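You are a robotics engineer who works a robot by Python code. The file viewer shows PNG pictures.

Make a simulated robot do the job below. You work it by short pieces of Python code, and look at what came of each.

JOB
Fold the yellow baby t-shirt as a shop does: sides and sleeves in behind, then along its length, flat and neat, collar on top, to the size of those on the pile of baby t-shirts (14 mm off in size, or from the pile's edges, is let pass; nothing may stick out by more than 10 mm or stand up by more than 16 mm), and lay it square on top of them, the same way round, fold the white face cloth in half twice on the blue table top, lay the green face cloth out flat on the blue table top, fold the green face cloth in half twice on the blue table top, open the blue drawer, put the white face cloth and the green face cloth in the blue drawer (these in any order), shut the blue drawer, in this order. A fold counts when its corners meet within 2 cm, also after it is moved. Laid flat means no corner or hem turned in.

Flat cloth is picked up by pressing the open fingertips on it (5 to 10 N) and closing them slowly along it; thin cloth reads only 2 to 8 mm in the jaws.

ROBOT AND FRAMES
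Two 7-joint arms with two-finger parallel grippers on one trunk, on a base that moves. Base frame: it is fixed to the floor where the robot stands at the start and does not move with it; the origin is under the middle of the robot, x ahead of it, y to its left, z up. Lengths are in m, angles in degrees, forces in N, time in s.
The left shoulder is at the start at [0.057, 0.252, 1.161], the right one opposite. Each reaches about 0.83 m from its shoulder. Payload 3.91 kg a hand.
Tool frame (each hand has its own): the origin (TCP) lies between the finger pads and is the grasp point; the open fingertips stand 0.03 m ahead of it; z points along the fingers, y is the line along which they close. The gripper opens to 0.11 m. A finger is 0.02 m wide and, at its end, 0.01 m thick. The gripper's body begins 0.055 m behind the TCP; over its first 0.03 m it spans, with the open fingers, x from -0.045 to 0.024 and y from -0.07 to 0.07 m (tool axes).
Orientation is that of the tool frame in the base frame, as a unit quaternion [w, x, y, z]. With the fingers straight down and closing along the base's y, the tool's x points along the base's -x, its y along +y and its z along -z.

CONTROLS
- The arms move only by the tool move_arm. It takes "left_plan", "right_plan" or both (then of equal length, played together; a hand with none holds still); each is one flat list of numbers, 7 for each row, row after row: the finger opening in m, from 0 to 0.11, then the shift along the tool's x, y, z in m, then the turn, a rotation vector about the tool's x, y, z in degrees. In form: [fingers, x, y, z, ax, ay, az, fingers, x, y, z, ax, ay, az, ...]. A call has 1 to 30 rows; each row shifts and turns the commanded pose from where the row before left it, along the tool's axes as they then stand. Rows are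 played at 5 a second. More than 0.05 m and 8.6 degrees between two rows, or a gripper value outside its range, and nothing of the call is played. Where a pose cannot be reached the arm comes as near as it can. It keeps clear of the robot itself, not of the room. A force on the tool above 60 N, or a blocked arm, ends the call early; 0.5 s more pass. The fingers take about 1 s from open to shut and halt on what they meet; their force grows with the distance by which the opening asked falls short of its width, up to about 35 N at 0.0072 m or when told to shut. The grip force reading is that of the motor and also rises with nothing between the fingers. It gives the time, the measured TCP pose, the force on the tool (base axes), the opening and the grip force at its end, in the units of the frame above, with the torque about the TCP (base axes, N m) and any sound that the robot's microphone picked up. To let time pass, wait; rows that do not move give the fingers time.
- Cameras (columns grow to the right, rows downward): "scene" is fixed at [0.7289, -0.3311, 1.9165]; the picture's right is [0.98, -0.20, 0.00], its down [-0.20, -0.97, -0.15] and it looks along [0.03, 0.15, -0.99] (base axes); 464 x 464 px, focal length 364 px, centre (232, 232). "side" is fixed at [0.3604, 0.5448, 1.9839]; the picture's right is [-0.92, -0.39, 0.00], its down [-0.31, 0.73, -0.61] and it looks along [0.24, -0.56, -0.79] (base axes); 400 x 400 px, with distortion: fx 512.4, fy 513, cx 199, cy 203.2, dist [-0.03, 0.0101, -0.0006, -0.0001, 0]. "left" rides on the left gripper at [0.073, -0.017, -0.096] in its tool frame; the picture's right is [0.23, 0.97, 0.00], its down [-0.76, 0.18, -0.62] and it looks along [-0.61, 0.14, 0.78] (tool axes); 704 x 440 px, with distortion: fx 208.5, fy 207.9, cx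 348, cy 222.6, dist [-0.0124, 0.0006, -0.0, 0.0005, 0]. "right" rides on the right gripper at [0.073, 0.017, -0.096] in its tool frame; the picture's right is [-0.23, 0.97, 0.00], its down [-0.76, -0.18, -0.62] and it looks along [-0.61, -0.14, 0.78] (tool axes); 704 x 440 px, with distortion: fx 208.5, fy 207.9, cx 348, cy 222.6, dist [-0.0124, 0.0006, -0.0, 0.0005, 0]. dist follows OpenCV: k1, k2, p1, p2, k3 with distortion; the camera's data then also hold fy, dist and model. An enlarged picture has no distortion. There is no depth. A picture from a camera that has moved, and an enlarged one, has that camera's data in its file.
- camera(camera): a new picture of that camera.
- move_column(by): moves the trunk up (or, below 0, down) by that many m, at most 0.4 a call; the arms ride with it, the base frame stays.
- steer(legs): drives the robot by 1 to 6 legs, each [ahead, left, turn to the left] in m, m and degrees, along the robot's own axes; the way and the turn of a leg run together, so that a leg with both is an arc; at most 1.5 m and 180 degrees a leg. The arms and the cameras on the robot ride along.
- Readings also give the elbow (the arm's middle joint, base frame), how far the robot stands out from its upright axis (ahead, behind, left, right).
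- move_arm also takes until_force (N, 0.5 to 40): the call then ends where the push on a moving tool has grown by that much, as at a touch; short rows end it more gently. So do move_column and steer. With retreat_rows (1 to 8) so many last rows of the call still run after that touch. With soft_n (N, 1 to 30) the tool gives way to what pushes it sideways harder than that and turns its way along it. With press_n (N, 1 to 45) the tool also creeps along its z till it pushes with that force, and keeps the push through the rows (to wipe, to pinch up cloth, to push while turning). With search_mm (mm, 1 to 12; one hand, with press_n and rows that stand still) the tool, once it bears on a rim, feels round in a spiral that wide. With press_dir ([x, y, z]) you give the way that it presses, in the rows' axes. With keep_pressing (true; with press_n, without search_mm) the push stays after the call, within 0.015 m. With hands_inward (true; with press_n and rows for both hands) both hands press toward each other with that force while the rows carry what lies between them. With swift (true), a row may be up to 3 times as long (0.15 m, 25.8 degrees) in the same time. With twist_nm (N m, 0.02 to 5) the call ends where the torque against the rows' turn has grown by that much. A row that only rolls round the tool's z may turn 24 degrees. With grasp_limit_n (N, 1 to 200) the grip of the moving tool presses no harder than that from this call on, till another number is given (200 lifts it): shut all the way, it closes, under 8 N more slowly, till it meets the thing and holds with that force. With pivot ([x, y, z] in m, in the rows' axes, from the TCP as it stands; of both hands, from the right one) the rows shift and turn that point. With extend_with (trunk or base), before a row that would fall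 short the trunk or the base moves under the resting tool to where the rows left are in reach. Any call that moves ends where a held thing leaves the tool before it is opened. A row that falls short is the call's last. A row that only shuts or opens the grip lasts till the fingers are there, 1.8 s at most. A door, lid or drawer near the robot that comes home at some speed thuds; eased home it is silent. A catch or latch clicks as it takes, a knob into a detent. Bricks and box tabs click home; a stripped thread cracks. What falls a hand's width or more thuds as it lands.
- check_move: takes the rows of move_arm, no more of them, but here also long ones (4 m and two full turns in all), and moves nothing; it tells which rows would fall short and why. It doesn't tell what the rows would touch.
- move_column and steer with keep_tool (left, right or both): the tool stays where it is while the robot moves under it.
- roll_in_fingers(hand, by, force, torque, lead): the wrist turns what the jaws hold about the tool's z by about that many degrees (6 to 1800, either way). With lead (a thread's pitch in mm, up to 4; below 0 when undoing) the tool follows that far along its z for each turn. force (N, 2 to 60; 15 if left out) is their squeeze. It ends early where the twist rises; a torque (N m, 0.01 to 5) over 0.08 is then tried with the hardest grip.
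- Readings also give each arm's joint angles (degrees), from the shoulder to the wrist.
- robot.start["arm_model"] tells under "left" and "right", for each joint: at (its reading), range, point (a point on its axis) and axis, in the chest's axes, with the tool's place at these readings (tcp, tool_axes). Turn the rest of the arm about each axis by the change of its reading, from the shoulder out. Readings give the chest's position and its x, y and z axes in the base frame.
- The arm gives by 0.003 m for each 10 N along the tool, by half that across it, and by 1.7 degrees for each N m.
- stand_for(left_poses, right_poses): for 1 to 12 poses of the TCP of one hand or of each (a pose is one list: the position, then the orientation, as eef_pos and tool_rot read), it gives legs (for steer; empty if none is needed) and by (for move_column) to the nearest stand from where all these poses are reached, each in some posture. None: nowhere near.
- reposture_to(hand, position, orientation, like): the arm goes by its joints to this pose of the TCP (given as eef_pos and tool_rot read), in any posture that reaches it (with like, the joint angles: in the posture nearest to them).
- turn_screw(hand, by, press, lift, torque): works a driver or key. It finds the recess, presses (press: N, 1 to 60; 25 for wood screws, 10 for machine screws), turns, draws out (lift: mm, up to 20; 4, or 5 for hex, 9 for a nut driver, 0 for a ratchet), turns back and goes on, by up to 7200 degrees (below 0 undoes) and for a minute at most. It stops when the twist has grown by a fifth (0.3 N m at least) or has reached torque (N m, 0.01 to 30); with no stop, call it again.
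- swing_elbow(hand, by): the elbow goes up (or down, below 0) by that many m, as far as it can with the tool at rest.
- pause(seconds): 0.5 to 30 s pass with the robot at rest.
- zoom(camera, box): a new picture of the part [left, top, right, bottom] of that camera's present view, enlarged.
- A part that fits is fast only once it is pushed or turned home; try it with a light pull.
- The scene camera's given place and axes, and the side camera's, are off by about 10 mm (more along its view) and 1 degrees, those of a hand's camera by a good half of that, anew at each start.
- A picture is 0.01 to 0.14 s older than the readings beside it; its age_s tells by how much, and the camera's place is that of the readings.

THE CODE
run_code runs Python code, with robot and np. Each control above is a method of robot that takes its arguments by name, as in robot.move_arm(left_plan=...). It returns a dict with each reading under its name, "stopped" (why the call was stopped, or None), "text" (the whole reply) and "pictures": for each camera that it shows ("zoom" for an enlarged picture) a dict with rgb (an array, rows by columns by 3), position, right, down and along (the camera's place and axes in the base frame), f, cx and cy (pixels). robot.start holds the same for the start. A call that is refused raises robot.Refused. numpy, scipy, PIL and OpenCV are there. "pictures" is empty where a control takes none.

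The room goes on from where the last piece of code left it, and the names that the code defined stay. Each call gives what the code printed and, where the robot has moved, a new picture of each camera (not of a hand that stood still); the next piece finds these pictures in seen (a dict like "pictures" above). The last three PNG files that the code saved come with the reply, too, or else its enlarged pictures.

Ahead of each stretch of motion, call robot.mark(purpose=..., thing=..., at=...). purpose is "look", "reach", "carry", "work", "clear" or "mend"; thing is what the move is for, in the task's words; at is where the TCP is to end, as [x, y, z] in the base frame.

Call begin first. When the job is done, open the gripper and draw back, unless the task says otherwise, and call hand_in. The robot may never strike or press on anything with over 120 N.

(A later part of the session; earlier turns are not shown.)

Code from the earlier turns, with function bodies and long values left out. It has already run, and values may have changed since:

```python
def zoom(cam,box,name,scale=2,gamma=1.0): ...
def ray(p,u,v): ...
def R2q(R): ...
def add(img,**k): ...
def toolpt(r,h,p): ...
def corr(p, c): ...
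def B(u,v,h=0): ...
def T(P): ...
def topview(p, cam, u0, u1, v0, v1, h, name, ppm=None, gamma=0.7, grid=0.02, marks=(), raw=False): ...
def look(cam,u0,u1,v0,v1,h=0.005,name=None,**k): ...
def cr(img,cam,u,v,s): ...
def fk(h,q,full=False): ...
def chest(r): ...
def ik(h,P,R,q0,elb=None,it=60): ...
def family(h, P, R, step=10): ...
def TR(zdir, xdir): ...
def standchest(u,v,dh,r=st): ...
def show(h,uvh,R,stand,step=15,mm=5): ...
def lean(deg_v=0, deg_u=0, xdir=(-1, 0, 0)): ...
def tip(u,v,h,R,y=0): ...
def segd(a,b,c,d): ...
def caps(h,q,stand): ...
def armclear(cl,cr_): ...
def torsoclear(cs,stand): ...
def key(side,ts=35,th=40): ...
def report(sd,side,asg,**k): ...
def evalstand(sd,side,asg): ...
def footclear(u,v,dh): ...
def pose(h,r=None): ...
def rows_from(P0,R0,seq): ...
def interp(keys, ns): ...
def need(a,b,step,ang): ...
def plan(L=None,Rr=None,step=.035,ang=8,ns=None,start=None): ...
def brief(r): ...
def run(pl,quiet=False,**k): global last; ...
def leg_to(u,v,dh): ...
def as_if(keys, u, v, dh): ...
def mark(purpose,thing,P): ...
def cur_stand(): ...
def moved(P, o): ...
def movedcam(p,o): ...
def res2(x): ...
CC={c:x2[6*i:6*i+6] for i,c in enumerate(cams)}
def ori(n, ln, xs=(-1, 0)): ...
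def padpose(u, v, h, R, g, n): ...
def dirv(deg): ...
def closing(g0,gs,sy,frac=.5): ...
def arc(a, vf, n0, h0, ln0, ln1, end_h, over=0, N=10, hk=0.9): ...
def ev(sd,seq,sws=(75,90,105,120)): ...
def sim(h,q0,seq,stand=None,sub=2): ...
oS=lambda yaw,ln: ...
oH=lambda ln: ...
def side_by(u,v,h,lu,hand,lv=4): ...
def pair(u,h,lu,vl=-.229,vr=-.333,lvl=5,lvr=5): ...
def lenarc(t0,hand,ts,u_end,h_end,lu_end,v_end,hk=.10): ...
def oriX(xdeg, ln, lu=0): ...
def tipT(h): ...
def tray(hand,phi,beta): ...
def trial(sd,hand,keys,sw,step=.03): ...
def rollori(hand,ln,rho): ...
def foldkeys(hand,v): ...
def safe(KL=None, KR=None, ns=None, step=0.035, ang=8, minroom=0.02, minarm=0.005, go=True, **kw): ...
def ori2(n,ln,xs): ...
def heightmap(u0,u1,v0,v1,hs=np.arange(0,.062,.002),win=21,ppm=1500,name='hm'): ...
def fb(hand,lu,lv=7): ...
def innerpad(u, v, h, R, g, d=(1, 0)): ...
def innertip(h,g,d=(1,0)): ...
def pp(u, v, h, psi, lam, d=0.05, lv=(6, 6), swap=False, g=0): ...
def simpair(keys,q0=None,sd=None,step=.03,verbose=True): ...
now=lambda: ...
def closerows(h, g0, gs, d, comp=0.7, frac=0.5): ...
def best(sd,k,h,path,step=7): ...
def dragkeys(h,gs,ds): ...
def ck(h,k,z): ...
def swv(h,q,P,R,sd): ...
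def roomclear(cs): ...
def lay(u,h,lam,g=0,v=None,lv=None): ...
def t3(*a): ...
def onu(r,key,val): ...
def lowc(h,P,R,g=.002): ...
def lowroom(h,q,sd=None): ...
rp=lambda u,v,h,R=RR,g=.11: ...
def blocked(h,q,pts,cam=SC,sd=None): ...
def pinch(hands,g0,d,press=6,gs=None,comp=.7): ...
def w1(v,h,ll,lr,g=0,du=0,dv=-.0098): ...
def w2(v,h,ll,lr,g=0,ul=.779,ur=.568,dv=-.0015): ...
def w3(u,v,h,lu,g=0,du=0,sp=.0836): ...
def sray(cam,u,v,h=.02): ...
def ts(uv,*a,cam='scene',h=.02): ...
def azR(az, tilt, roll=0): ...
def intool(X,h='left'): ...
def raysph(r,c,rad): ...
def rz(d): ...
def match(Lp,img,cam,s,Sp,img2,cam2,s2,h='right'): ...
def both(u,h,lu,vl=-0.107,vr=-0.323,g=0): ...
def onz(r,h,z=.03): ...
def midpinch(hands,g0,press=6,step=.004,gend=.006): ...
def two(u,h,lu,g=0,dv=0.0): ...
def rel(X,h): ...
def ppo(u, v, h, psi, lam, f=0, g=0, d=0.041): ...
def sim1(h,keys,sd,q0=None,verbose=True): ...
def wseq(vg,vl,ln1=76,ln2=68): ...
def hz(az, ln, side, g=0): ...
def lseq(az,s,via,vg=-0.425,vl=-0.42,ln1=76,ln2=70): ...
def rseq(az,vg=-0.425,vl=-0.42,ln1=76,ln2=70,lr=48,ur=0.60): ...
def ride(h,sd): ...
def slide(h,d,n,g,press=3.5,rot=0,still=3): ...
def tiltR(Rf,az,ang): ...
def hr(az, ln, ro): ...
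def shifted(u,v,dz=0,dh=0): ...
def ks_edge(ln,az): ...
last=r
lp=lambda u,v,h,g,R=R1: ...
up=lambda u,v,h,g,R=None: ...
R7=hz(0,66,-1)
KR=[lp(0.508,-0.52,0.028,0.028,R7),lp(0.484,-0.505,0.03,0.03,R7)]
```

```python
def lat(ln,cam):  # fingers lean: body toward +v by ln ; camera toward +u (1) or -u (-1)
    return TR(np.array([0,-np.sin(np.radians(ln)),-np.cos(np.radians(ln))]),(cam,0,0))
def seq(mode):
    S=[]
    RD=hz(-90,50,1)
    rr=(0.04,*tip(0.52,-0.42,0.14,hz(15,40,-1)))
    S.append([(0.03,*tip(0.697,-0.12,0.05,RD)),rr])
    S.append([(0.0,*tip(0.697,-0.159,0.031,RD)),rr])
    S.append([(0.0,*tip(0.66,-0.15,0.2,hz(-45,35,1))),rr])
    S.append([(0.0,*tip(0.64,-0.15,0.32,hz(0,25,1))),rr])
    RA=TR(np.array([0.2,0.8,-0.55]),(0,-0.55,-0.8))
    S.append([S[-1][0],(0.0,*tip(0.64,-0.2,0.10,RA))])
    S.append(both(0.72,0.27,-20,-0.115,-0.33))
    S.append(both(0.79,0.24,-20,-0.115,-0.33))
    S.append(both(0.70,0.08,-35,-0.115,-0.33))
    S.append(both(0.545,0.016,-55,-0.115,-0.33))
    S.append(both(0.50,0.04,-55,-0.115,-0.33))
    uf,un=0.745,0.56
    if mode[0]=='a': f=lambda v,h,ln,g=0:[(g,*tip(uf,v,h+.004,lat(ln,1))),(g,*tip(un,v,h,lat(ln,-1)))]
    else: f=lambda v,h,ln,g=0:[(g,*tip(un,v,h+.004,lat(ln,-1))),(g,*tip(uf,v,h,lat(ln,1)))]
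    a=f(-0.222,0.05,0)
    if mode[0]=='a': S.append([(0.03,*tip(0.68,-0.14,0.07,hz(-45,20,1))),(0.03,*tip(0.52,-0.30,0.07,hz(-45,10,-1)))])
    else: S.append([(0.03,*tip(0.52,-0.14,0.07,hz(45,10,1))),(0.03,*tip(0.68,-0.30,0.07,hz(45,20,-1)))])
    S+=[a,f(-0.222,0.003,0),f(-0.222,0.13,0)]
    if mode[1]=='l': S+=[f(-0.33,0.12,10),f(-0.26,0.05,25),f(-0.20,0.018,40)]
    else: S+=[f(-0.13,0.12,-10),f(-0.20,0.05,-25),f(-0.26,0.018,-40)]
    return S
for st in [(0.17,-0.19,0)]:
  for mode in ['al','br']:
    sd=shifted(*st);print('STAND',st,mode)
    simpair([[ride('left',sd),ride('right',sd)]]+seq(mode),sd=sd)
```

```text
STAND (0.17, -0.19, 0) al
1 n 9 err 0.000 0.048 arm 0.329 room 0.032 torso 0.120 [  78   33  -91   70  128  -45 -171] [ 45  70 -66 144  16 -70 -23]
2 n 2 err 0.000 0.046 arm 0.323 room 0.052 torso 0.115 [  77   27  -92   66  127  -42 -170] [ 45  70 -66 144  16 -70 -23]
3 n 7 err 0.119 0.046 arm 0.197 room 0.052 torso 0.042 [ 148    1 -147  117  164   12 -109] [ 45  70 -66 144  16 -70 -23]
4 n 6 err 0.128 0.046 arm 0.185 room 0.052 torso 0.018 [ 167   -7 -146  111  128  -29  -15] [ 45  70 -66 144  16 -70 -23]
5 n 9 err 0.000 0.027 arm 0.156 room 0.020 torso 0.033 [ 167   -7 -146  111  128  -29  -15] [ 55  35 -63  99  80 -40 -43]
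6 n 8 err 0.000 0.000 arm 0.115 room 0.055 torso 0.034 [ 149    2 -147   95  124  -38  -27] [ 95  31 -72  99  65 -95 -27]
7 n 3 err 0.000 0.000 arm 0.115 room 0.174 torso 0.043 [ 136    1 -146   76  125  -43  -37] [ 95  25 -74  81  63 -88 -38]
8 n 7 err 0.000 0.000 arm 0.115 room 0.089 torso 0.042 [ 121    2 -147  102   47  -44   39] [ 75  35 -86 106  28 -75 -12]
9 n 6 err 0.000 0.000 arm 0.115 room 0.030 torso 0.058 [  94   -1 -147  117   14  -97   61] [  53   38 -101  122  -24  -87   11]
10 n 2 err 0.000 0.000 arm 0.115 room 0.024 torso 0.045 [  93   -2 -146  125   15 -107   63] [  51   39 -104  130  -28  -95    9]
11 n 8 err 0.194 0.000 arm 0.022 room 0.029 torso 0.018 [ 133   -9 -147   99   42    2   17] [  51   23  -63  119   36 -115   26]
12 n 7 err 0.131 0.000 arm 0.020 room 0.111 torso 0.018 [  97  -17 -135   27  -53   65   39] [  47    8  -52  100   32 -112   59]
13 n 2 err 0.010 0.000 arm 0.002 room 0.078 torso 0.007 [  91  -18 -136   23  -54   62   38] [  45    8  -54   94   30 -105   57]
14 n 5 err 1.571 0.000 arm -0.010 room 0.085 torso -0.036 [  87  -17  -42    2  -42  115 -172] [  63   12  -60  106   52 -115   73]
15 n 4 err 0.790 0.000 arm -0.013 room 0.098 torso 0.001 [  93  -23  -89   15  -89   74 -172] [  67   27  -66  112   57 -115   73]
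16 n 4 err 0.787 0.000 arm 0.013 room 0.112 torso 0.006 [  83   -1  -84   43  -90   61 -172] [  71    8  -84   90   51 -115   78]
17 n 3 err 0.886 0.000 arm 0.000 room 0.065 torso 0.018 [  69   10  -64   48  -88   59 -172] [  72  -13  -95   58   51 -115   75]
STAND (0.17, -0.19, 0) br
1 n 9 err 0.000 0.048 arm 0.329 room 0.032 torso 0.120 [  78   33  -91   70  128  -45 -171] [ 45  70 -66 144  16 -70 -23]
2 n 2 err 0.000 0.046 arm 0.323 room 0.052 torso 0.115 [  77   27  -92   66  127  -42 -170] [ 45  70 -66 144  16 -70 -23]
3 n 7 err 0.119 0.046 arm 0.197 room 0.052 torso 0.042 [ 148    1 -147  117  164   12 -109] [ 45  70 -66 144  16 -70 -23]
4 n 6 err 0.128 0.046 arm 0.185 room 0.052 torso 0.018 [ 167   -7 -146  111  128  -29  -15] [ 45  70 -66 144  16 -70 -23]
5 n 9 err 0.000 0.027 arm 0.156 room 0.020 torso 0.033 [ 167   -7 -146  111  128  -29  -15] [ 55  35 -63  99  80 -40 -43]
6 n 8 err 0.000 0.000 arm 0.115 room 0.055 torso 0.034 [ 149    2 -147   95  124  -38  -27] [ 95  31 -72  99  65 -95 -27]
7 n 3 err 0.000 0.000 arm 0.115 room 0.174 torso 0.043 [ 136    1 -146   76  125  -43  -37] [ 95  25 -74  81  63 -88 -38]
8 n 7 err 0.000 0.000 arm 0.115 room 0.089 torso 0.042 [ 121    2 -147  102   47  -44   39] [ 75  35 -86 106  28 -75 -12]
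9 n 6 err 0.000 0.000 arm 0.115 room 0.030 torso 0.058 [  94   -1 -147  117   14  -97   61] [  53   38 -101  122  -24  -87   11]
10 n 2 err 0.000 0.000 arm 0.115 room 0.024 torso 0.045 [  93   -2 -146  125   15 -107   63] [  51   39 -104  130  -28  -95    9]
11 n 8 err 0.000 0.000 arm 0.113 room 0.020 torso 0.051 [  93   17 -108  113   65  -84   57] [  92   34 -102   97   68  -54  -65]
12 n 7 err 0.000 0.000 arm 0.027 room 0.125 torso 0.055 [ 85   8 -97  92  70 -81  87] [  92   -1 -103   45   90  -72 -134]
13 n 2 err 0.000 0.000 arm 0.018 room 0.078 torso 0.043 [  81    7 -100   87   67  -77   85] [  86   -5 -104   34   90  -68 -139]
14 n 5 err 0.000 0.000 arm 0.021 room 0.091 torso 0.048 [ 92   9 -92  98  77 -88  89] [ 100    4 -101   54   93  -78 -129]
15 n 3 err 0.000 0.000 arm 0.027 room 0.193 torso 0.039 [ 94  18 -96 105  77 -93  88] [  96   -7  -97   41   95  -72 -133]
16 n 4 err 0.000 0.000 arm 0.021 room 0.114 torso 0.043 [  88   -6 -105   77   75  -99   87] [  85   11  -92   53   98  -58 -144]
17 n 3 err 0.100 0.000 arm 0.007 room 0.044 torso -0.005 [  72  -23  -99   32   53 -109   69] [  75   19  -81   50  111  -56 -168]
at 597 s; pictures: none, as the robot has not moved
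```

```python
def pair(c,az,h,ln,half=0.094,g=0):
    # two hands on a line through c, fingers pointing toward az, leaning ln
    l=np.array([-np.sin(np.radians(az)),np.cos(np.radians(az))])
    a=np.array(c)+half*l;b=np.array(c)-half*l
    return [(g,*tip(a[0],a[1],h+.004,hz(az,ln,1))),(g,*tip(b[0],b[1],h,hz(az,ln,-1)))]
def layseq(phi,vend,ln=40):
    f=np.array([np.cos(np.radians(phi)),np.sin(np.radians(phi))])   # fingers point here; the hands travel the other way
    l=np.array([-f[1],f[0]]);ax=l*(1 if phi<0 else -1)               # strip axis, near to far
    ctr=np.array([0.492,vend])+0.122*ax; hold=ctr-0.045*f
    c0=(0.66,-0.222)
    return [pair(c0,0,0.05,0),pair(c0,0,0.003,0),pair(c0,0,0.09,0),pair(hold+0.13*f,phi,0.125,10),pair(hold+0.06*f,phi,0.05,25),pair(hold,phi,0.018,ln),pair(hold-0.04*f,phi,0.04,ln)]
import io,contextlib
def summ(keys,sd,q0):
    b=io.StringIO()
    with contextlib.redirect_stdout(b): simpair(keys,q0=q0,sd=sd)
    L=[x.split() for x in b.getvalue().strip().split('\n')]
    return 'err %.3f %.3f arm %.3f room %.3f torso %.3f'%(max(float(x[4]) for x in L),max(float(x[5]) for x in L),min(float(x[7]) for x in L),min(float(x[9]) for x in L),min(float(x[11]) for x in L)),b.getvalue()
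qn={'left':np.array(last['left_joint angles']),'right':np.array(last['left_joint angles'])*0+np.array([85,35,-88,105,45,-70,-25])}
for st in [(0.15,-0.2,0,0),(0.17,-0.12,0,-20),(0.17,-0.28,0,15)]:
    sd=shifted(*st)
    q0={}
    k0=pair((0.66,-0.222),0,0.05,0)
    for i,h in enumerate(('left','right')):
        o=sim(h,qn[h],[k0[i]]*6,sd);q0[h]=o[-1][0]
    print(st,q0['left'].round(),q0['right'].round())
    for phi,vend in [(-55,-0.28),(-65,-0.28),(-80,-0.27),(55,-0.16),(65,-0.16),(80,-0.17)]:
        print('  ',phi,summ(layseq(phi,vend),sd,q0)[0])
```

```text
(0.15, -0.2, 0, 0) [ 86.  18. -92.  77.  74. -79. -29.] [ 83.  23. -88.  80.  71. -80. -32.]
   -55 err 0.000 0.000 arm 0.064 room 0.069 torso 0.027
   -65 err 0.000 0.000 arm 0.055 room 0.069 torso 0.024
   -80 err 0.000 0.000 arm 0.039 room 0.067 torso 0.015
   55 err 0.000 0.000 arm 0.064 room 0.048 torso 0.013
   65 err 0.000 0.000 arm 0.056 room 0.052 torso 0.009
   80 err 0.000 0.000 arm 0.039 room 0.065 torso -0.001
(0.17, -0.12, 0, -20) [ 81.  35. -88.  96.  70. -81.  -7.] [ 85.   5. -91.  62.  74. -79. -52.]
   -55 err 0.000 0.000 arm 0.064 room 0.069 torso 0.025
   -65 err 0.000 0.000 arm 0.055 room 0.069 torso 0.018
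   -80 err 0.000 0.000 arm 0.039 room 0.067 torso 0.005
   55 err 0.000 0.000 arm 0.064 room 0.065 torso 0.020
   65 err 0.000 0.000 arm 0.041 room 0.065 torso 0.015
   80 err 0.000 0.080 arm -0.016 room 0.065 torso 0.002
(0.17, -0.28, 0, 15) [ 87.   9. -94.  69.  76. -78. -42.] [ 79.  34. -85.  95.  68. -82. -14.]
   -55 err 0.000 0.000 arm 0.064 room 0.069 torso 0.022
   -65 err 0.000 0.000 arm 0.055 room 0.069 torso 0.021
   -80 err 0.019 0.000 arm 0.012 room 0.067 torso 0.002
   55 err 0.000 0.000 arm 0.064 room 0.039 torso 0.018
   65 err 0.000 0.000 arm 0.056 room 0.040 torso 0.013
   80 err 0.000 0.000 arm 0.045 room 0.045 torso 0.001
at 597 s; pictures: none, as the robot has not moved
```

```python
sd=shifted(0.15,-0.2)
for az,ln in [(-90,60),(-75,58),(-65,58),(-75,50)]:
    RD=hz(az,ln,1);f=np.array([np.cos(np.radians(az)),np.sin(np.radians(az))])
    p=np.array([0.697,-0.157])
    keys=[ride('left',sd),(0.03,*tip(*(p-0.045*f),0.06,RD)),(0,*tip(*p,0.03,RD)),(0,*tip(0.68,-0.16,0.10,hz(az+25,45,1))),(0,*tip(0.66,-0.15,0.2,hz(-20,35,1))),(0,*tip(0.65,-0.14,0.32,hz(0,28,1)))]
    print(az,ln);sim1('left',keys,sd)
print(t3(('b','side',178,612,2),('c','left',686,99,1.5)),ts((0.711,-0.1395),('b','side',178,612,2),h=0.02),ts((0.7215,-0.158),('b','side',148,566,2),h=0.02))
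```

```text
-90 60
1 n 9 err 0.019 room 0.120 torso 0.106 [  56   24  -44   59  103  -69 -172] elb [0.406 0.164 0.228]
2 n 2 err 0.031 room 0.090 torso 0.081 [  53   13  -34   53   91  -71 -172] elb [0.405 0.109 0.207]
3 n 4 err 0.000 room 0.109 torso 0.086 [  49   24  -42   95   59  -63 -116] elb [0.374 0.168 0.201]
4 n 6 err 0.000 room 0.176 torso 0.081 [  54   14  -43  114   22 -100  -57] elb [0.406 0.11  0.207]
5 n 5 err 0.001 room 0.178 torso 0.073 [  86   17  -57  110   50 -115  -19] elb [0.496 0.123 0.36 ]
-75 58
1 n 7 err 0.000 room 0.127 torso 0.117 [ 105   25 -147   80   53   31  -58] elb [0.49  0.177 0.425]
2 n 2 err 0.000 room 0.097 torso 0.102 [  99   18 -145   71   54   30  -56] elb [0.5   0.138 0.391]
3 n 4 err 0.000 room 0.113 torso 0.109 [ 82  37 -95 102  46 -35 -58] elb [0.445 0.224 0.338]
4 n 4 err 0.000 room 0.235 torso 0.125 [ 89  31 -84 114  45 -78 -25] elb [0.473 0.194 0.369]
5 n 5 err 0.000 room 0.324 torso 0.108 [ 101   23  -74  110   63 -101  -10] elb [0.499 0.155 0.436]
-65 58
1 n 7 err 0.000 room 0.127 torso 0.123 [  93   38 -122   89   38    9  -54] elb [0.45  0.236 0.375]
2 n 2 err 0.000 room 0.097 torso 0.124 [  88   30 -120   79   39   10  -54] elb [0.467 0.192 0.347]
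3 n 4 err 0.000 room 0.113 torso 0.128 [ 78  35 -90 105  33 -45 -43] elb [0.44  0.217 0.317]
4 n 4 err 0.000 room 0.235 torso 0.124 [ 88  31 -83 114  45 -79 -26] elb [0.472 0.193 0.363]
5 n 5 err 0.000 room 0.317 torso 0.107 [ 100   23  -73  110   62 -103  -11] elb [0.499 0.153 0.429]
-75 50
1 n 7 err 0.000 room 0.151 torso 0.124 [  80   39  -96   82  120  -28 -152] elb [0.433 0.237 0.33 ]
2 n 2 err 0.000 room 0.121 torso 0.123 [  78   31  -95   74  120  -27 -153] elb [0.449 0.193 0.308]
3 n 4 err 0.016 room 0.132 torso 0.090 [ 119   16 -147  102  164   18 -138] elb [0.503 0.123 0.506]
4 n 4 err 0.203 room 0.265 torso -0.009 [ 158  -21 -147  120  164   17  -70] elb [ 0.386 -0.082  0.677]
5 n 5 err 0.183 room 0.369 torso -0.007 [ 162   -1 -146  110  114  -32   -8] elb [0.381 0.026 0.715]
(array([ 0.7132, -0.1484,  0.0173]), array([0.0042, 0.0042])) (array([ 0.7112, -0.1407,  0.0237]), array([0.0006, 0.0006])) (array([ 0.7226, -0.1564,  0.0153]), array([0.0005, 0.0005]))
at 597 s; pictures: none, as the robot has not moved
```

```python
for az,ln in [(-60,45),(-60,52),(-55,50),(-65,45),(-70,42),(-62,58)]:
    RD=hz(az,ln,1);f=np.array([np.cos(np.radians(az)),np.sin(np.radians(az))])
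    p=np.array([0.697,-0.157])
    keys=[ride('left',sd),(0.03,*tip(*(p-0.035*f),0.05,RD)),(0,*tip(*p,0.03,RD)),(0,*tip(0.68,-0.16,0.10,hz(az+25,38,1))),(0,*tip(0.66,-0.15,0.2,hz(-15,30,1)))]
    print(az,ln);sim1('left',keys,sd)
```

```text
-60 45
1 n 7 err 0.000 room 0.156 torso 0.119 [  97   34 -123   92   62   -9  -69] elb [0.468 0.214 0.393]
2 n 2 err 0.000 room 0.136 torso 0.117 [  95   26 -125   84   65   -6  -69] elb [0.485 0.175 0.381]
3 n 4 err 0.000 room 0.147 torso 0.124 [ 84  32 -95 103  39 -52 -38] elb [0.461 0.199 0.341]
4 n 4 err 0.000 room 0.250 torso 0.119 [ 93  28 -87 111  52 -80 -20] elb [0.485 0.179 0.389]
-60 52
1 n 7 err 0.000 room 0.136 torso 0.120 [  91   37 -118   92   41   -3  -54] elb [0.453 0.229 0.369]
2 n 2 err 0.000 room 0.116 torso 0.124 [  89   30 -118   84   42   -2  -53] elb [0.468 0.194 0.353]
3 n 4 err 0.000 room 0.132 torso 0.126 [ 87  32 -98 103  40 -51 -35] elb [0.466 0.198 0.352]
4 n 4 err 0.000 room 0.250 torso 0.119 [ 96  28 -90 111  53 -78 -19] elb [0.487 0.18  0.403]
-55 50
1 n 6 err 0.000 room 0.142 torso 0.120 [  87   39 -111   95   35  -13  -48] elb [0.444 0.235 0.353]
2 n 2 err 0.000 room 0.122 torso 0.126 [  85   31 -112   87   36  -11  -48] elb [0.461 0.199 0.339]
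3 n 4 err 0.000 room 0.136 torso 0.124 [ 86  30 -97 104  37 -55 -29] elb [0.467 0.192 0.347]
4 n 4 err 0.000 room 0.250 torso 0.119 [ 96  28 -90 111  53 -78 -19] elb [0.487 0.18  0.402]
-65 45
1 n 7 err 0.000 room 0.156 torso 0.108 [ 110   22 -147   89   77   10  -72] elb [0.498 0.158 0.453]
2 n 2 err 0.000 room 0.136 torso 0.096 [ 106   16 -146   81   75   11  -66] elb [0.508 0.124 0.431]
3 n 4 err 0.000 room 0.147 torso 0.119 [  89   32 -100  102   44  -46  -41] elb [0.467 0.202 0.362]
4 n 4 err 0.000 room 0.250 torso 0.118 [ 98  28 -92 111  54 -77 -18] elb [0.488 0.179 0.41 ]
-70 42
1 n 7 err 0.000 room 0.164 torso 0.120 [  92   35 -112   85  107  -21 -126] elb [0.462 0.216 0.371]
2 n 2 err 0.000 room 0.144 torso 0.120 [  89   28 -111   78  108  -21 -127] elb [0.474 0.182 0.353]
3 n 4 err 0.000 room 0.153 torso 0.113 [  96   31 -110  101   48  -37  -43] elb [0.477 0.198 0.395]
4 n 4 err 0.000 room 0.250 torso 0.116 [ 105   27 -100  111   57  -71  -14] elb [0.492 0.176 0.443]
-62 58
1 n 7 err 0.000 room 0.117 torso 0.121 [  86   39 -114   89   29    4  -47] elb [0.441 0.237 0.348]
2 n 2 err 0.000 room 0.097 torso 0.127 [  84   32 -113   81   29    4  -47] elb [0.455 0.202 0.33 ]
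3 n 4 err 0.000 room 0.118 torso 0.125 [  92   31 -104  103   41  -46  -34] elb [0.474 0.196 0.374]
4 n 4 err 0.000 room 0.250 torso 0.117 [102  28 -97 111  56 -74 -15] elb [0.49  0.178 0.429]
at 597 s; pictures: none, as the robot has not moved
```

```python
RD=hz(-58,55,1);fD=np.array([np.cos(np.radians(-58)),np.sin(np.radians(-58))])
mark('reach','green face cloth: its top corner',B(0.687,-0.135,0.045))
KL=[(0.026,*tip(0.55,-0.11,0.125,hz(-42,43,1))),(0.03,*tip(0.60,-0.065,0.11,RD))]
KR=[(0.035,*tip(0.50,-0.44,0.11,hz(8,55,-1))),(0.04,*tip(0.53,-0.31,0.15,hz(25,45,-1)))]
q=simpair([now()]+[list(x) for x in zip(KL,KR)])
sd=shifted(0.15,-0.2)
print([round(roomclear(caps(h,q[h],sd)[:3]),3) for h in q])
print(onu(ray(corr(robot.start['pictures']['scene'],CC['scene']),228,128),'h',0.06))
```

```text
1 n 4 err 0.000 0.000 arm 0.310 room 0.070 torso 0.110 [  88   35 -101  118   30  -52  -29] [ 37  77 -67 135 -12 -50  -3]
2 n 5 err 0.000 0.000 arm 0.238 room 0.070 torso 0.139 [  92   43 -111  104   35  -12  -48] [ 58  59 -68 134  25 -61 -36]
[np.float64(0.134), np.float64(0.057)]
[ 0.8255 -0.0542  0.06  ]
at 597 s; pictures: none, as the robot has not moved
```

```python
r=safe(KL,KR,ns=[4,5])
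r=robot.steer(legs=[leg_to(0.15,-0.198,0)]);last=r;brief(r)
p=np.array([0.699,-0.153])
lpd=lambda uv,h,g,R=None: padpose(uv[0],uv[1],h,RD if R is None else R,g,fD)
r=safe([lpd(p-0.03*fD,0.045,0.032),lpd(p-0.02*fD,0.018,0.032)],None,ns=[3,3])
zoom('left',[270,110,440,260],'a',scale=1.5,gamma=1.0);
look('scene',0.64,0.76,-0.21,-0.09,h=0.024,name='c',grid=0.01);
```

```text
hand room 0.104 rows 9 room 0.070 arm 0.238 every row is in reach OK
left tip [ 0.6006 -0.065   0.11  ] z [ 0.43 -0.7  -0.57] x [0.85 0.53 0.  ] open 0.0291 grip 0.0 F [-1.3 -2.1 -1.1] 
    q [91.6, 43.1, -110.7, 104.0, 34.7, -11.9, -48.4] elb [0.371 0.327 0.378]
right tip [ 0.5311 -0.3093  0.1494] z [ 0.64  0.29 -0.71] x [ 0.42 -0.91  0.  ] open 0.0395 grip 0.0 F [ 0.1 -0.3  0.1] 
    q [58.6, 59.1, -69.7, 134.2, 24.2, -61.5, -34.8] elb [ 0.264 -0.655  0.315]
t 599.5 stopped None stand [ 0.088 -0.131] 0.4 chest [ 0.1   -0.133  0.453] [-0.482, 0.032]
["left joints allow a turn about the tool's z of: [230.0, -310.0]", "right joints allow a turn about the tool's z of: [280.0, -190.0]", 'stops so far: 3']
left tip [ 0.6615 -0.1375  0.1102] z [ 0.43 -0.7  -0.57] x [ 0.85  0.52 -0.  ] open 0.0291 grip 0.1 F [-1.9 -1.3 -0.2] 
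    q [91.5, 43.1, -110.6, 104.2, 34.7, -12.2, -48.3] elb [0.435 0.257 0.378]
right tip [ 0.591  -0.381   0.1488] z [ 0.65  0.29 -0.71] x [ 0.41 -0.91  0.  ] open 0.0395 grip 0.0 F [ 0.3 -0.2  0.2] 
    q [58.7, 59.1, -69.7, 134.1, 24.2, -61.4, -34.8] elb [ 0.32  -0.724  0.315]
t 601.1 stopped None stand [ 0.15  -0.202] -0.2 chest [ 0.161 -0.201  0.453] [-0.482, 0.032]
['stops so far: 3']
hand room 0.025 rows 6 room 0.055 arm 0.245 every row is in reach OK
left tip [ 0.6929 -0.1428  0.0315] z [ 0.43 -0.7  -0.57] x [ 0.85  0.53 -0.  ] open 0.0319 grip 0.1 F [-1.5 -1.  -0.2] 
    q [83.2, 34.5, -110.7, 85.8, 32.5, -2.7, -49.5] elb [0.448 0.215 0.332]
right tip [ 0.5908 -0.3806  0.1492] z [ 0.65  0.29 -0.71] x [ 0.41 -0.91  0.  ] open 0.0395 grip 0.0 F [ 0.3 -0.3  0.2] 
    q [58.7, 59.1, -69.7, 134.1, 24.2, -61.4, -34.8] elb [ 0.32  -0.724  0.315]
t 602.8 stopped None stand [ 0.15  -0.202] -0.2 chest [ 0.161 -0.2    0.453] [-0.482, 0.032]
["left joints allow a turn about the tool's z of: [250.0, -320.0]", 'stops so far: 3']
at 603 s; pictures: scene, right, left, side, a.png, c.png
```

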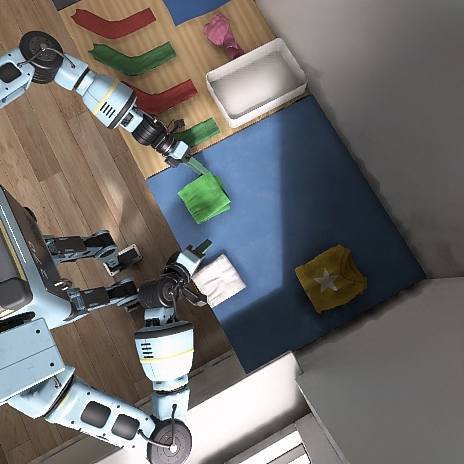

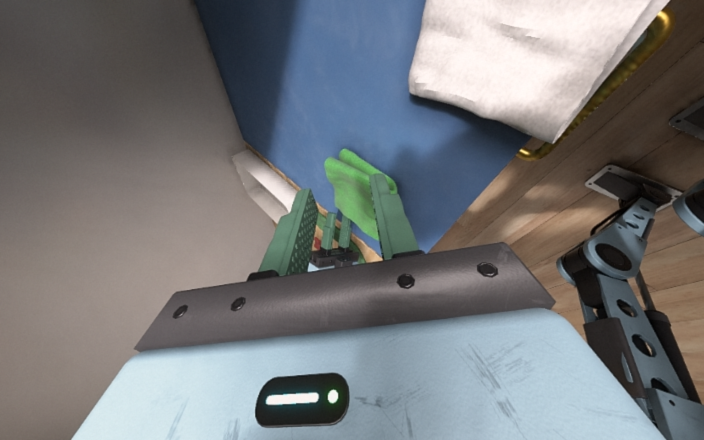

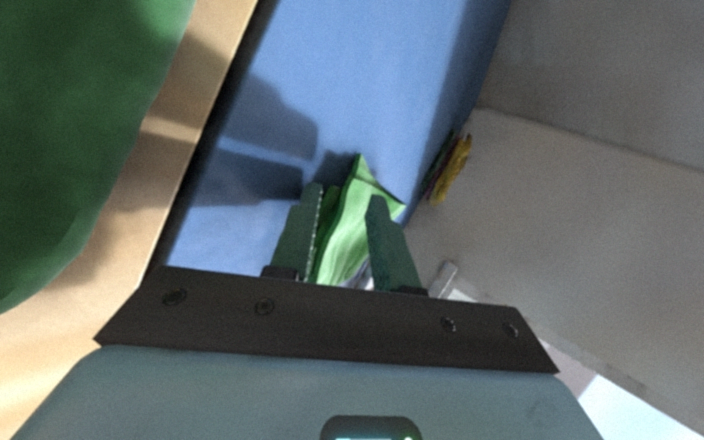

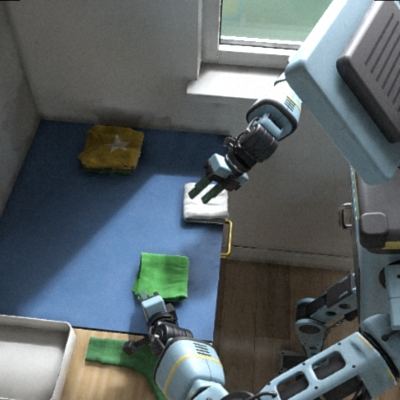

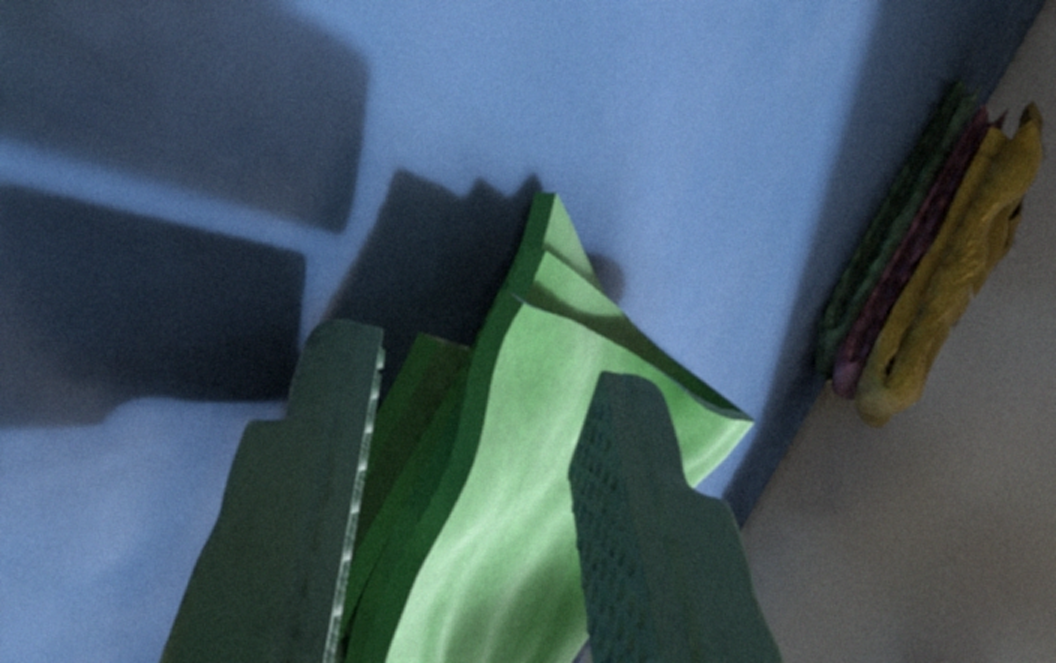

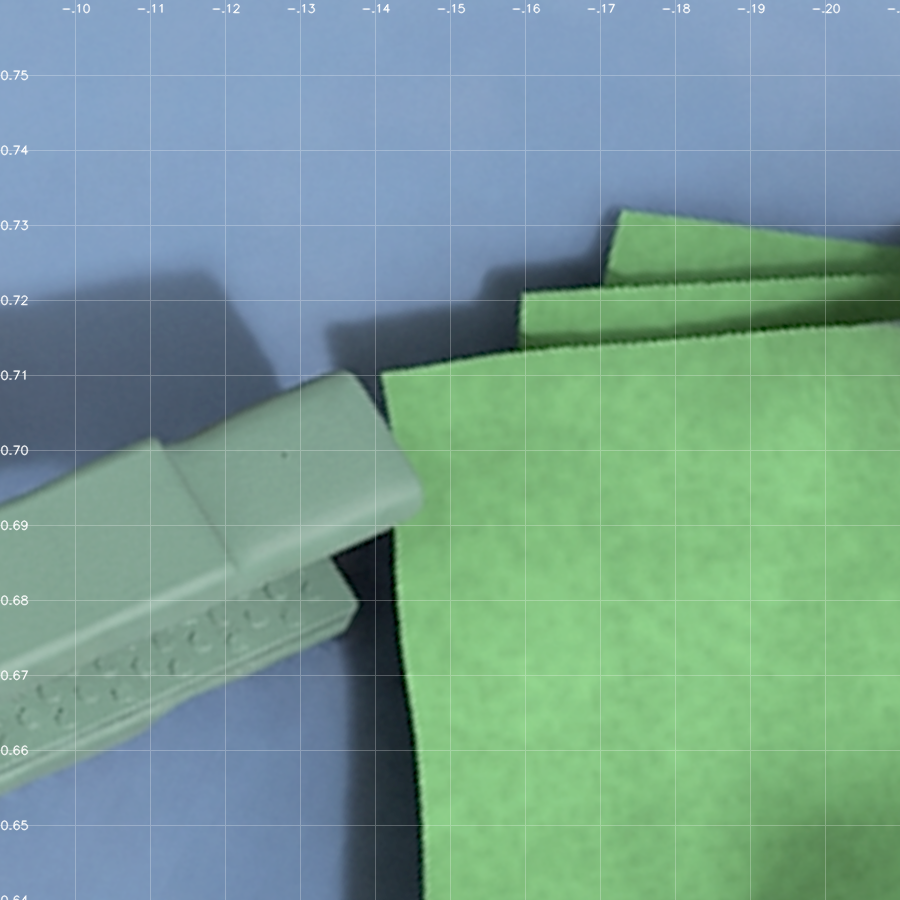

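```python
print('D',ts((0.7102,-0.141),('a','left',516,297,1.5),cam='scene',h=0.024),'A',onu(cr('a','left',420,336,1.5),'h',0.007))
KL=[lpd(p-0.008*fD,0.0155,0.032),lpd(p+0.001*fD,0.015,0.030),lpd(p+0.001*fD,0.024,0.016),(0,*lpd(p+0.001*fD,0.031,0.003)[1:])]
r=safe(KL,None,ns=[2,2,3,3])
zoom('left',[270,110,440,260],'a',scale=1.5,gamma=1.0);
```

```text
D (array([ 0.7096, -0.1428,  0.0295]), array([0.0001, 0.0001])) A [ 0.697  -0.1636  0.007 ]
hand room 0.021 rows 10 room 0.051 arm 0.243 every row is in reach OK
left tip [ 0.7004 -0.1541  0.0316] z [ 0.44 -0.69 -0.58] x [0.85 0.53 0.  ] open 0.0028 grip 35.0 F [-1.8 -1.1 -0.4] 
    q [83.3, 32.4, -110.4, 84.1, 32.7, -3.4, -48.8] elb [0.454 0.206 0.33 ]
right tip [ 0.5908 -0.3806  0.149 ] z [ 0.65  0.29 -0.71] x [ 0.41 -0.91  0.  ] open 0.0395 grip 0.1 F [ 0.3 -0.2  0.1] 
    q [58.7, 59.1, -69.7, 134.1, 24.2, -61.4, -34.8] elb [ 0.32  -0.724  0.315]
t 605.0 stopped None stand [ 0.15  -0.202] -0.2 chest [ 0.161 -0.2    0.453] [-0.482, 0.032]
["left joints allow a turn about the tool's z of: [250.0, -320.0]", 'stops so far: 3']
at 605 s; pictures: scene, left, side, a.png
```

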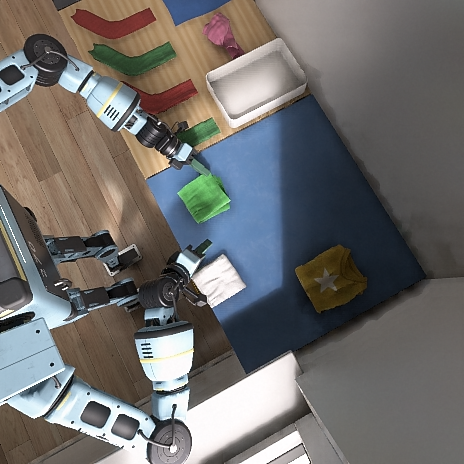

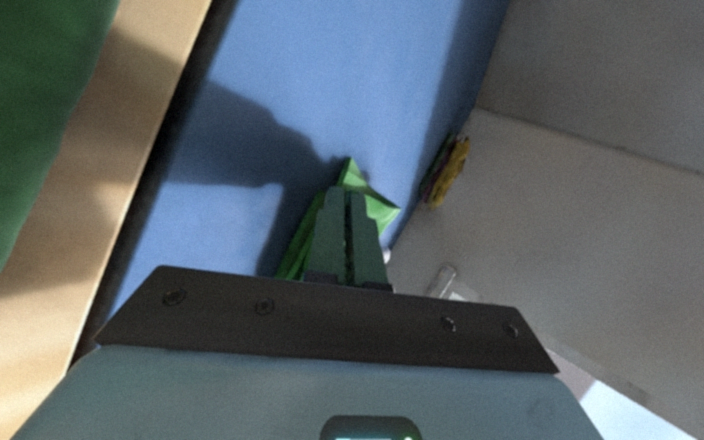

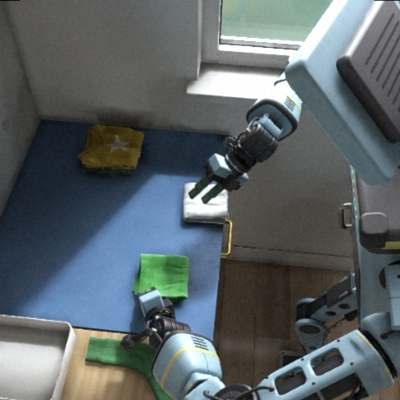

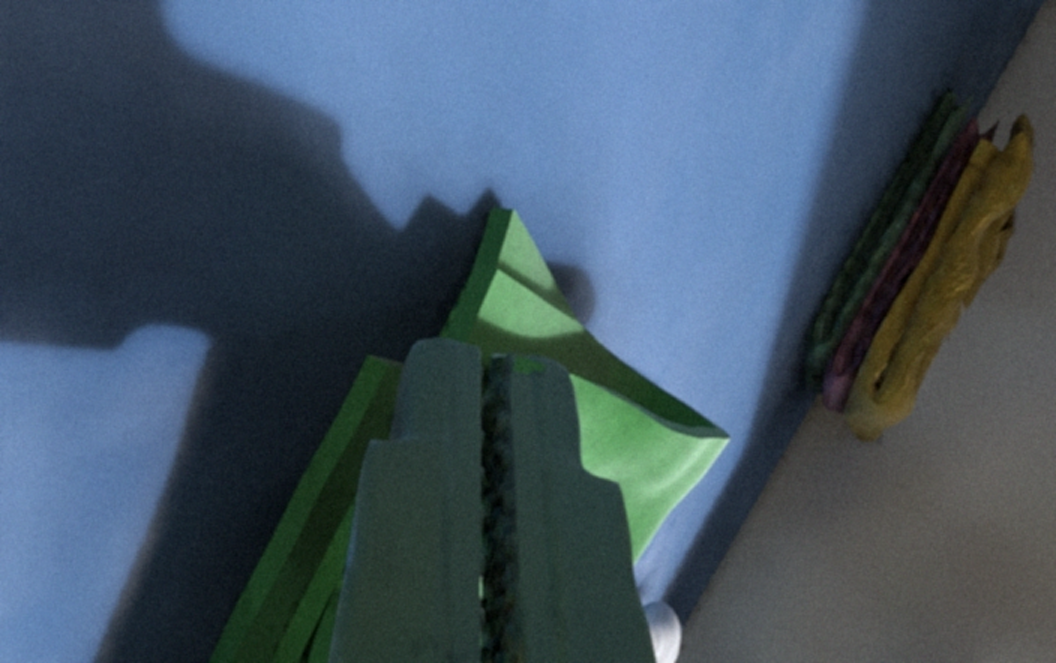

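```python
mark('mend','green face cloth: open it out again',B(0.66,-0.15,0.35))
KL=[(0,*tip(0.69,-0.165,0.11,hz(-38,42,1))),(0,*tip(0.675,-0.165,0.21,hz(-15,32,1))),(0,*tip(0.67,-0.15,0.325,hz(0,28,1)))]
r=safe(KL,None,ns=[4,5,6])
r=robot.pause(seconds=1.0);last=r
zoom('side',[100,190,230,330],'a',scale=2,gamma=0.9);
zoom('right',[200,120,480,300],'b',scale=1.5,gamma=1.0);
zoom('scene',[160,150,260,250],'c',scale=1.5,gamma=1.0);
```

```text
hand room 0.052 rows 15 room 0.081 arm 0.185 every row is in reach OK
left tip [ 0.6695 -0.1502  0.3259] z [ 0.47  0.   -0.88] x [-0.  1.  0.] open 0.0025 grip 34.8 F [-1.1 -0.5  0.7] 
    q [108.9, 22.1, -82.5, 104.1, 68.3, -93.8, -9.6] elb [0.5   0.148 0.475]
right tip [ 0.5908 -0.3808  0.149 ] z [ 0.65  0.29 -0.71] x [ 0.41 -0.91  0.  ] open 0.0395 grip 0.1 F [ 0.2 -0.1  0.1] 
    q [58.7, 59.1, -69.7, 134.1, 24.2, -61.4, -34.8] elb [ 0.32  -0.724  0.315]
t 608.4 stopped None stand [ 0.15  -0.202] -0.2 chest [ 0.161 -0.2    0.453] [-0.482, 0.032]
["left joints allow a turn about the tool's z of: [160.0, -190.0]", 'stops so far: 3']
at 610 s; pictures: scene, left, side, a.png, b.png, c.png
```

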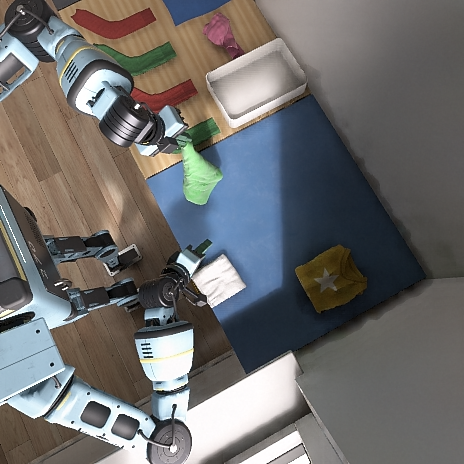

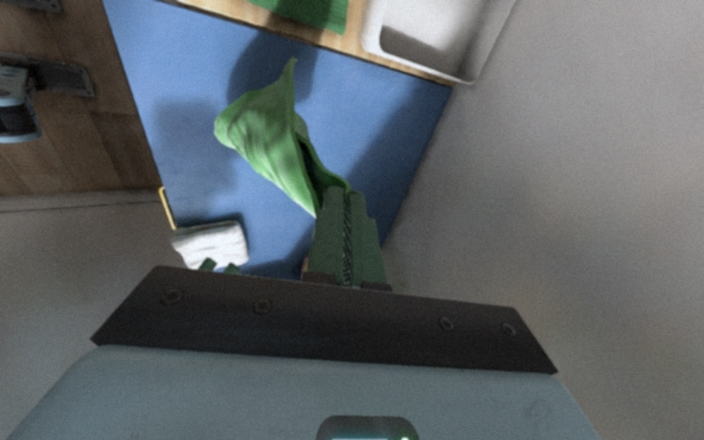

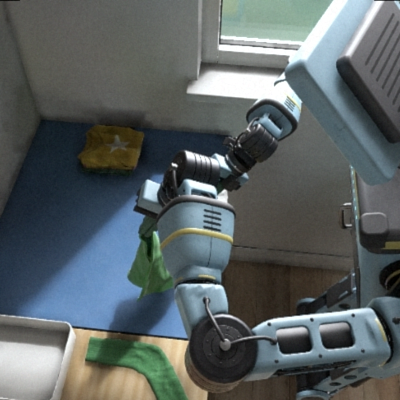

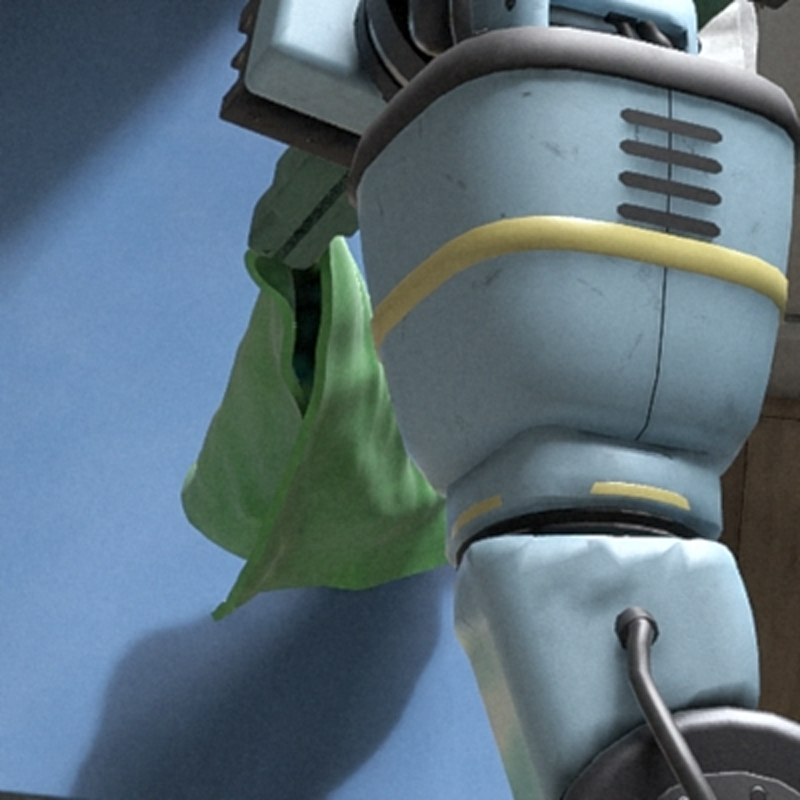

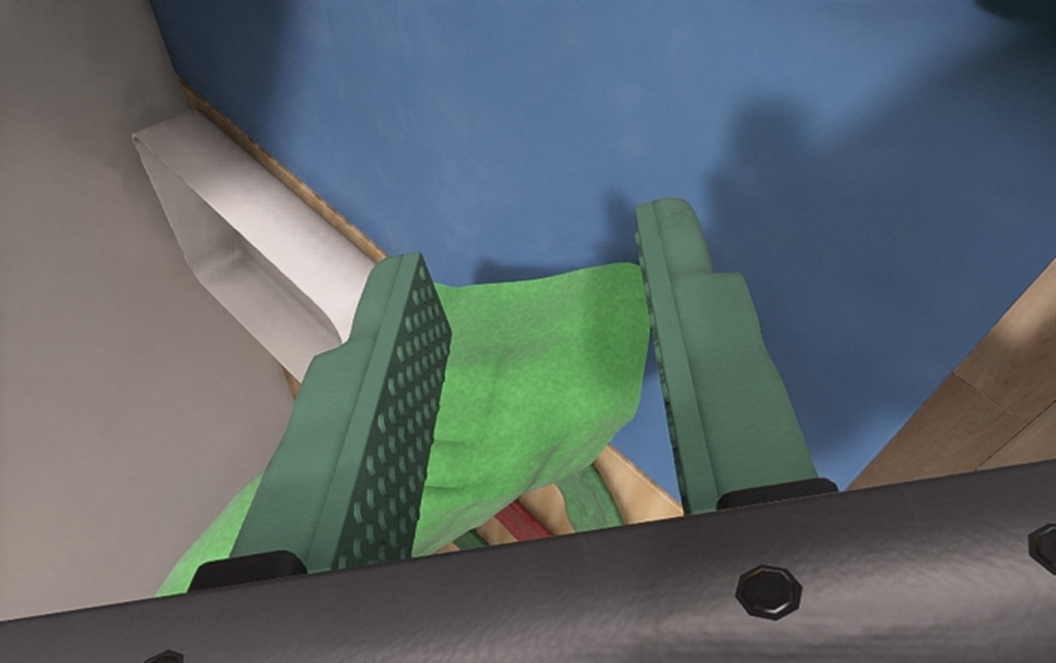

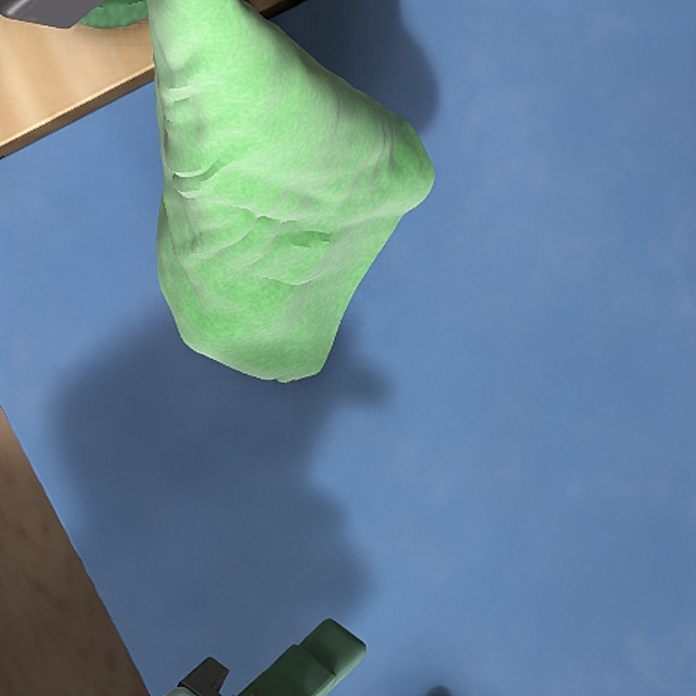

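```python
zoom('left',[190,40,400,240],'b',scale=1.5,gamma=0.8);
zoom('side',[120,215,180,310],'a',scale=2,gamma=0.7);
zoom('scene',[165,120,235,210],'c',scale=1.5,gamma=1.0);
```

```text
at 612 s; pictures: b.png, a.png, c.png
```

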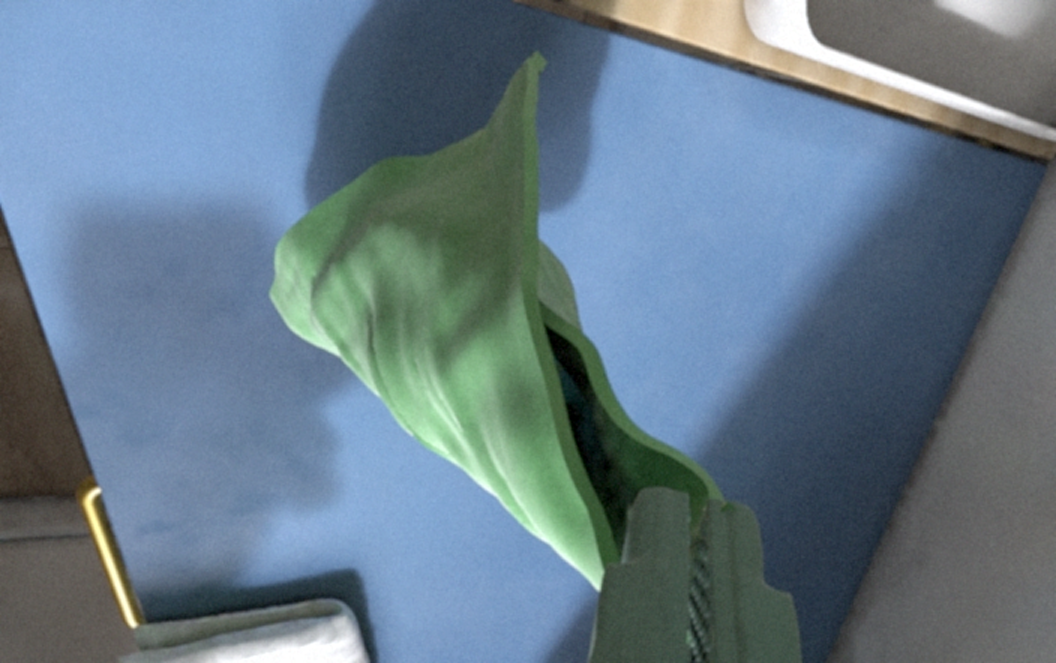

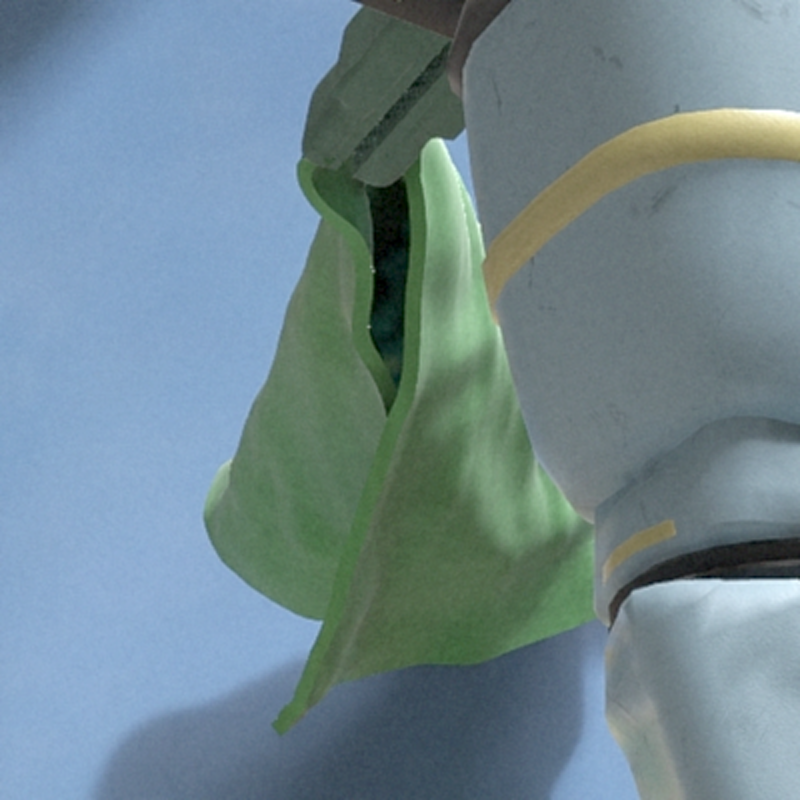

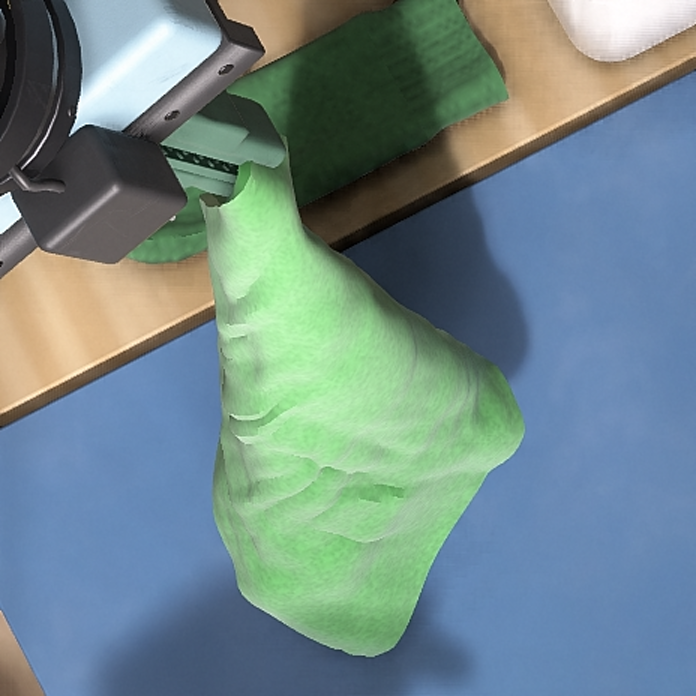

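```python
A_,e=t3(('a','side',280,728,2),('b','left',538,58,1.5));print('A',A_,e,np.linalg.norm(A_-tipT('left')))
E=match([(530,120),(530,220),(533,320),(565,450)],'b','left',1.5,[(280,728),(318,660),(345,570),(380,470),(405,400),(415,300),(415,170)],'a','side',2,h='left')
F=match([(490,125),(440,152),(385,160),(330,195)],'b','left',1.5,[(290,722),(335,685),(400,668),(470,663),(540,640),(595,622)],'a','side',2,h='left')
sd=cur_stand()
def yaw(ps,ln=12): return hz(-30,ln,1)@rz(0) if ps is None else rz(ps)@hz(0,ln,1)
for ps in (120,150):
    keys=[now()[0],(0,*tip(0.67,-0.15,0.355,hz(ps/3,15,1))),(0,*tip(0.68,-0.16,0.36,hz(ps*2/3,3,1))),(0,*tip(0.69,-0.17,0.36,hz(ps,-10,1)))]
    sim1('left',keys,sd)
```

```text
A [ 0.6975 -0.0855  0.1256] [0.0006 0.0006] 0.2120201005830042
(530, 120) [339. 591.] [ 0.6782 -0.0992  0.1821] 0.0 [ 0.0513 -0.0595  0.1607]
(530, 220) [388. 449.] [ 0.6645 -0.1165  0.2292] 0.0 [ 0.034  -0.0496  0.1127]
(533, 320) [411. 345.] [ 0.6599 -0.1349  0.2507] 0.0001 [ 0.0156 -0.0436  0.0915]
(565, 450) [415. 212.] [ 0.66   -0.1558  0.2802] 0.0002 [-0.0053 -0.0298  0.0655]
(490, 125) [334. 686.] [ 0.6888 -0.111   0.1007] 0.0 [ 0.0395 -0.0884  0.2376]
(440, 152) [401. 668.] [ 0.6731 -0.1252  0.0868] 0.0001 [ 0.0254 -0.1088  0.2425]
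(385, 160) [476. 661.] [ 0.6531 -0.1321  0.0816] 0.0001 [ 0.0185 -0.1289  0.2377]
(330, 195) [556. 635.] [ 0.6335 -0.1509  0.0653] 0.0001 [-0.0002 -0.1539  0.2429]
1 n 6 err 0.000 room 0.419 torso 0.077 [ 111   12  -78   83   80 -109   19] elb [0.511 0.089 0.492]
2 n 6 err 0.000 room 0.422 torso 0.071 [ 109    9  -73   70   86 -111   51] elb [0.513 0.071 0.484]
3 n 6 err 0.000 room 0.404 torso 0.073 [ 105   14  -68   76   85 -102   92] elb [0.511 0.102 0.464]
1 n 7 err 0.000 room 0.419 torso 0.073 [ 111   10  -78   80   80 -111   28] elb [0.512 0.08  0.491]
2 n 7 err 0.000 room 0.419 torso 0.069 [ 109    8  -72   68   86 -112   70] elb [0.514 0.068 0.481]
3 n 7 err 0.000 room 0.403 torso 0.071 [ 105   13  -68   79   80 -104  124] elb [0.512 0.097 0.463]
at 612 s; pictures: none, as the robot has not moved
```

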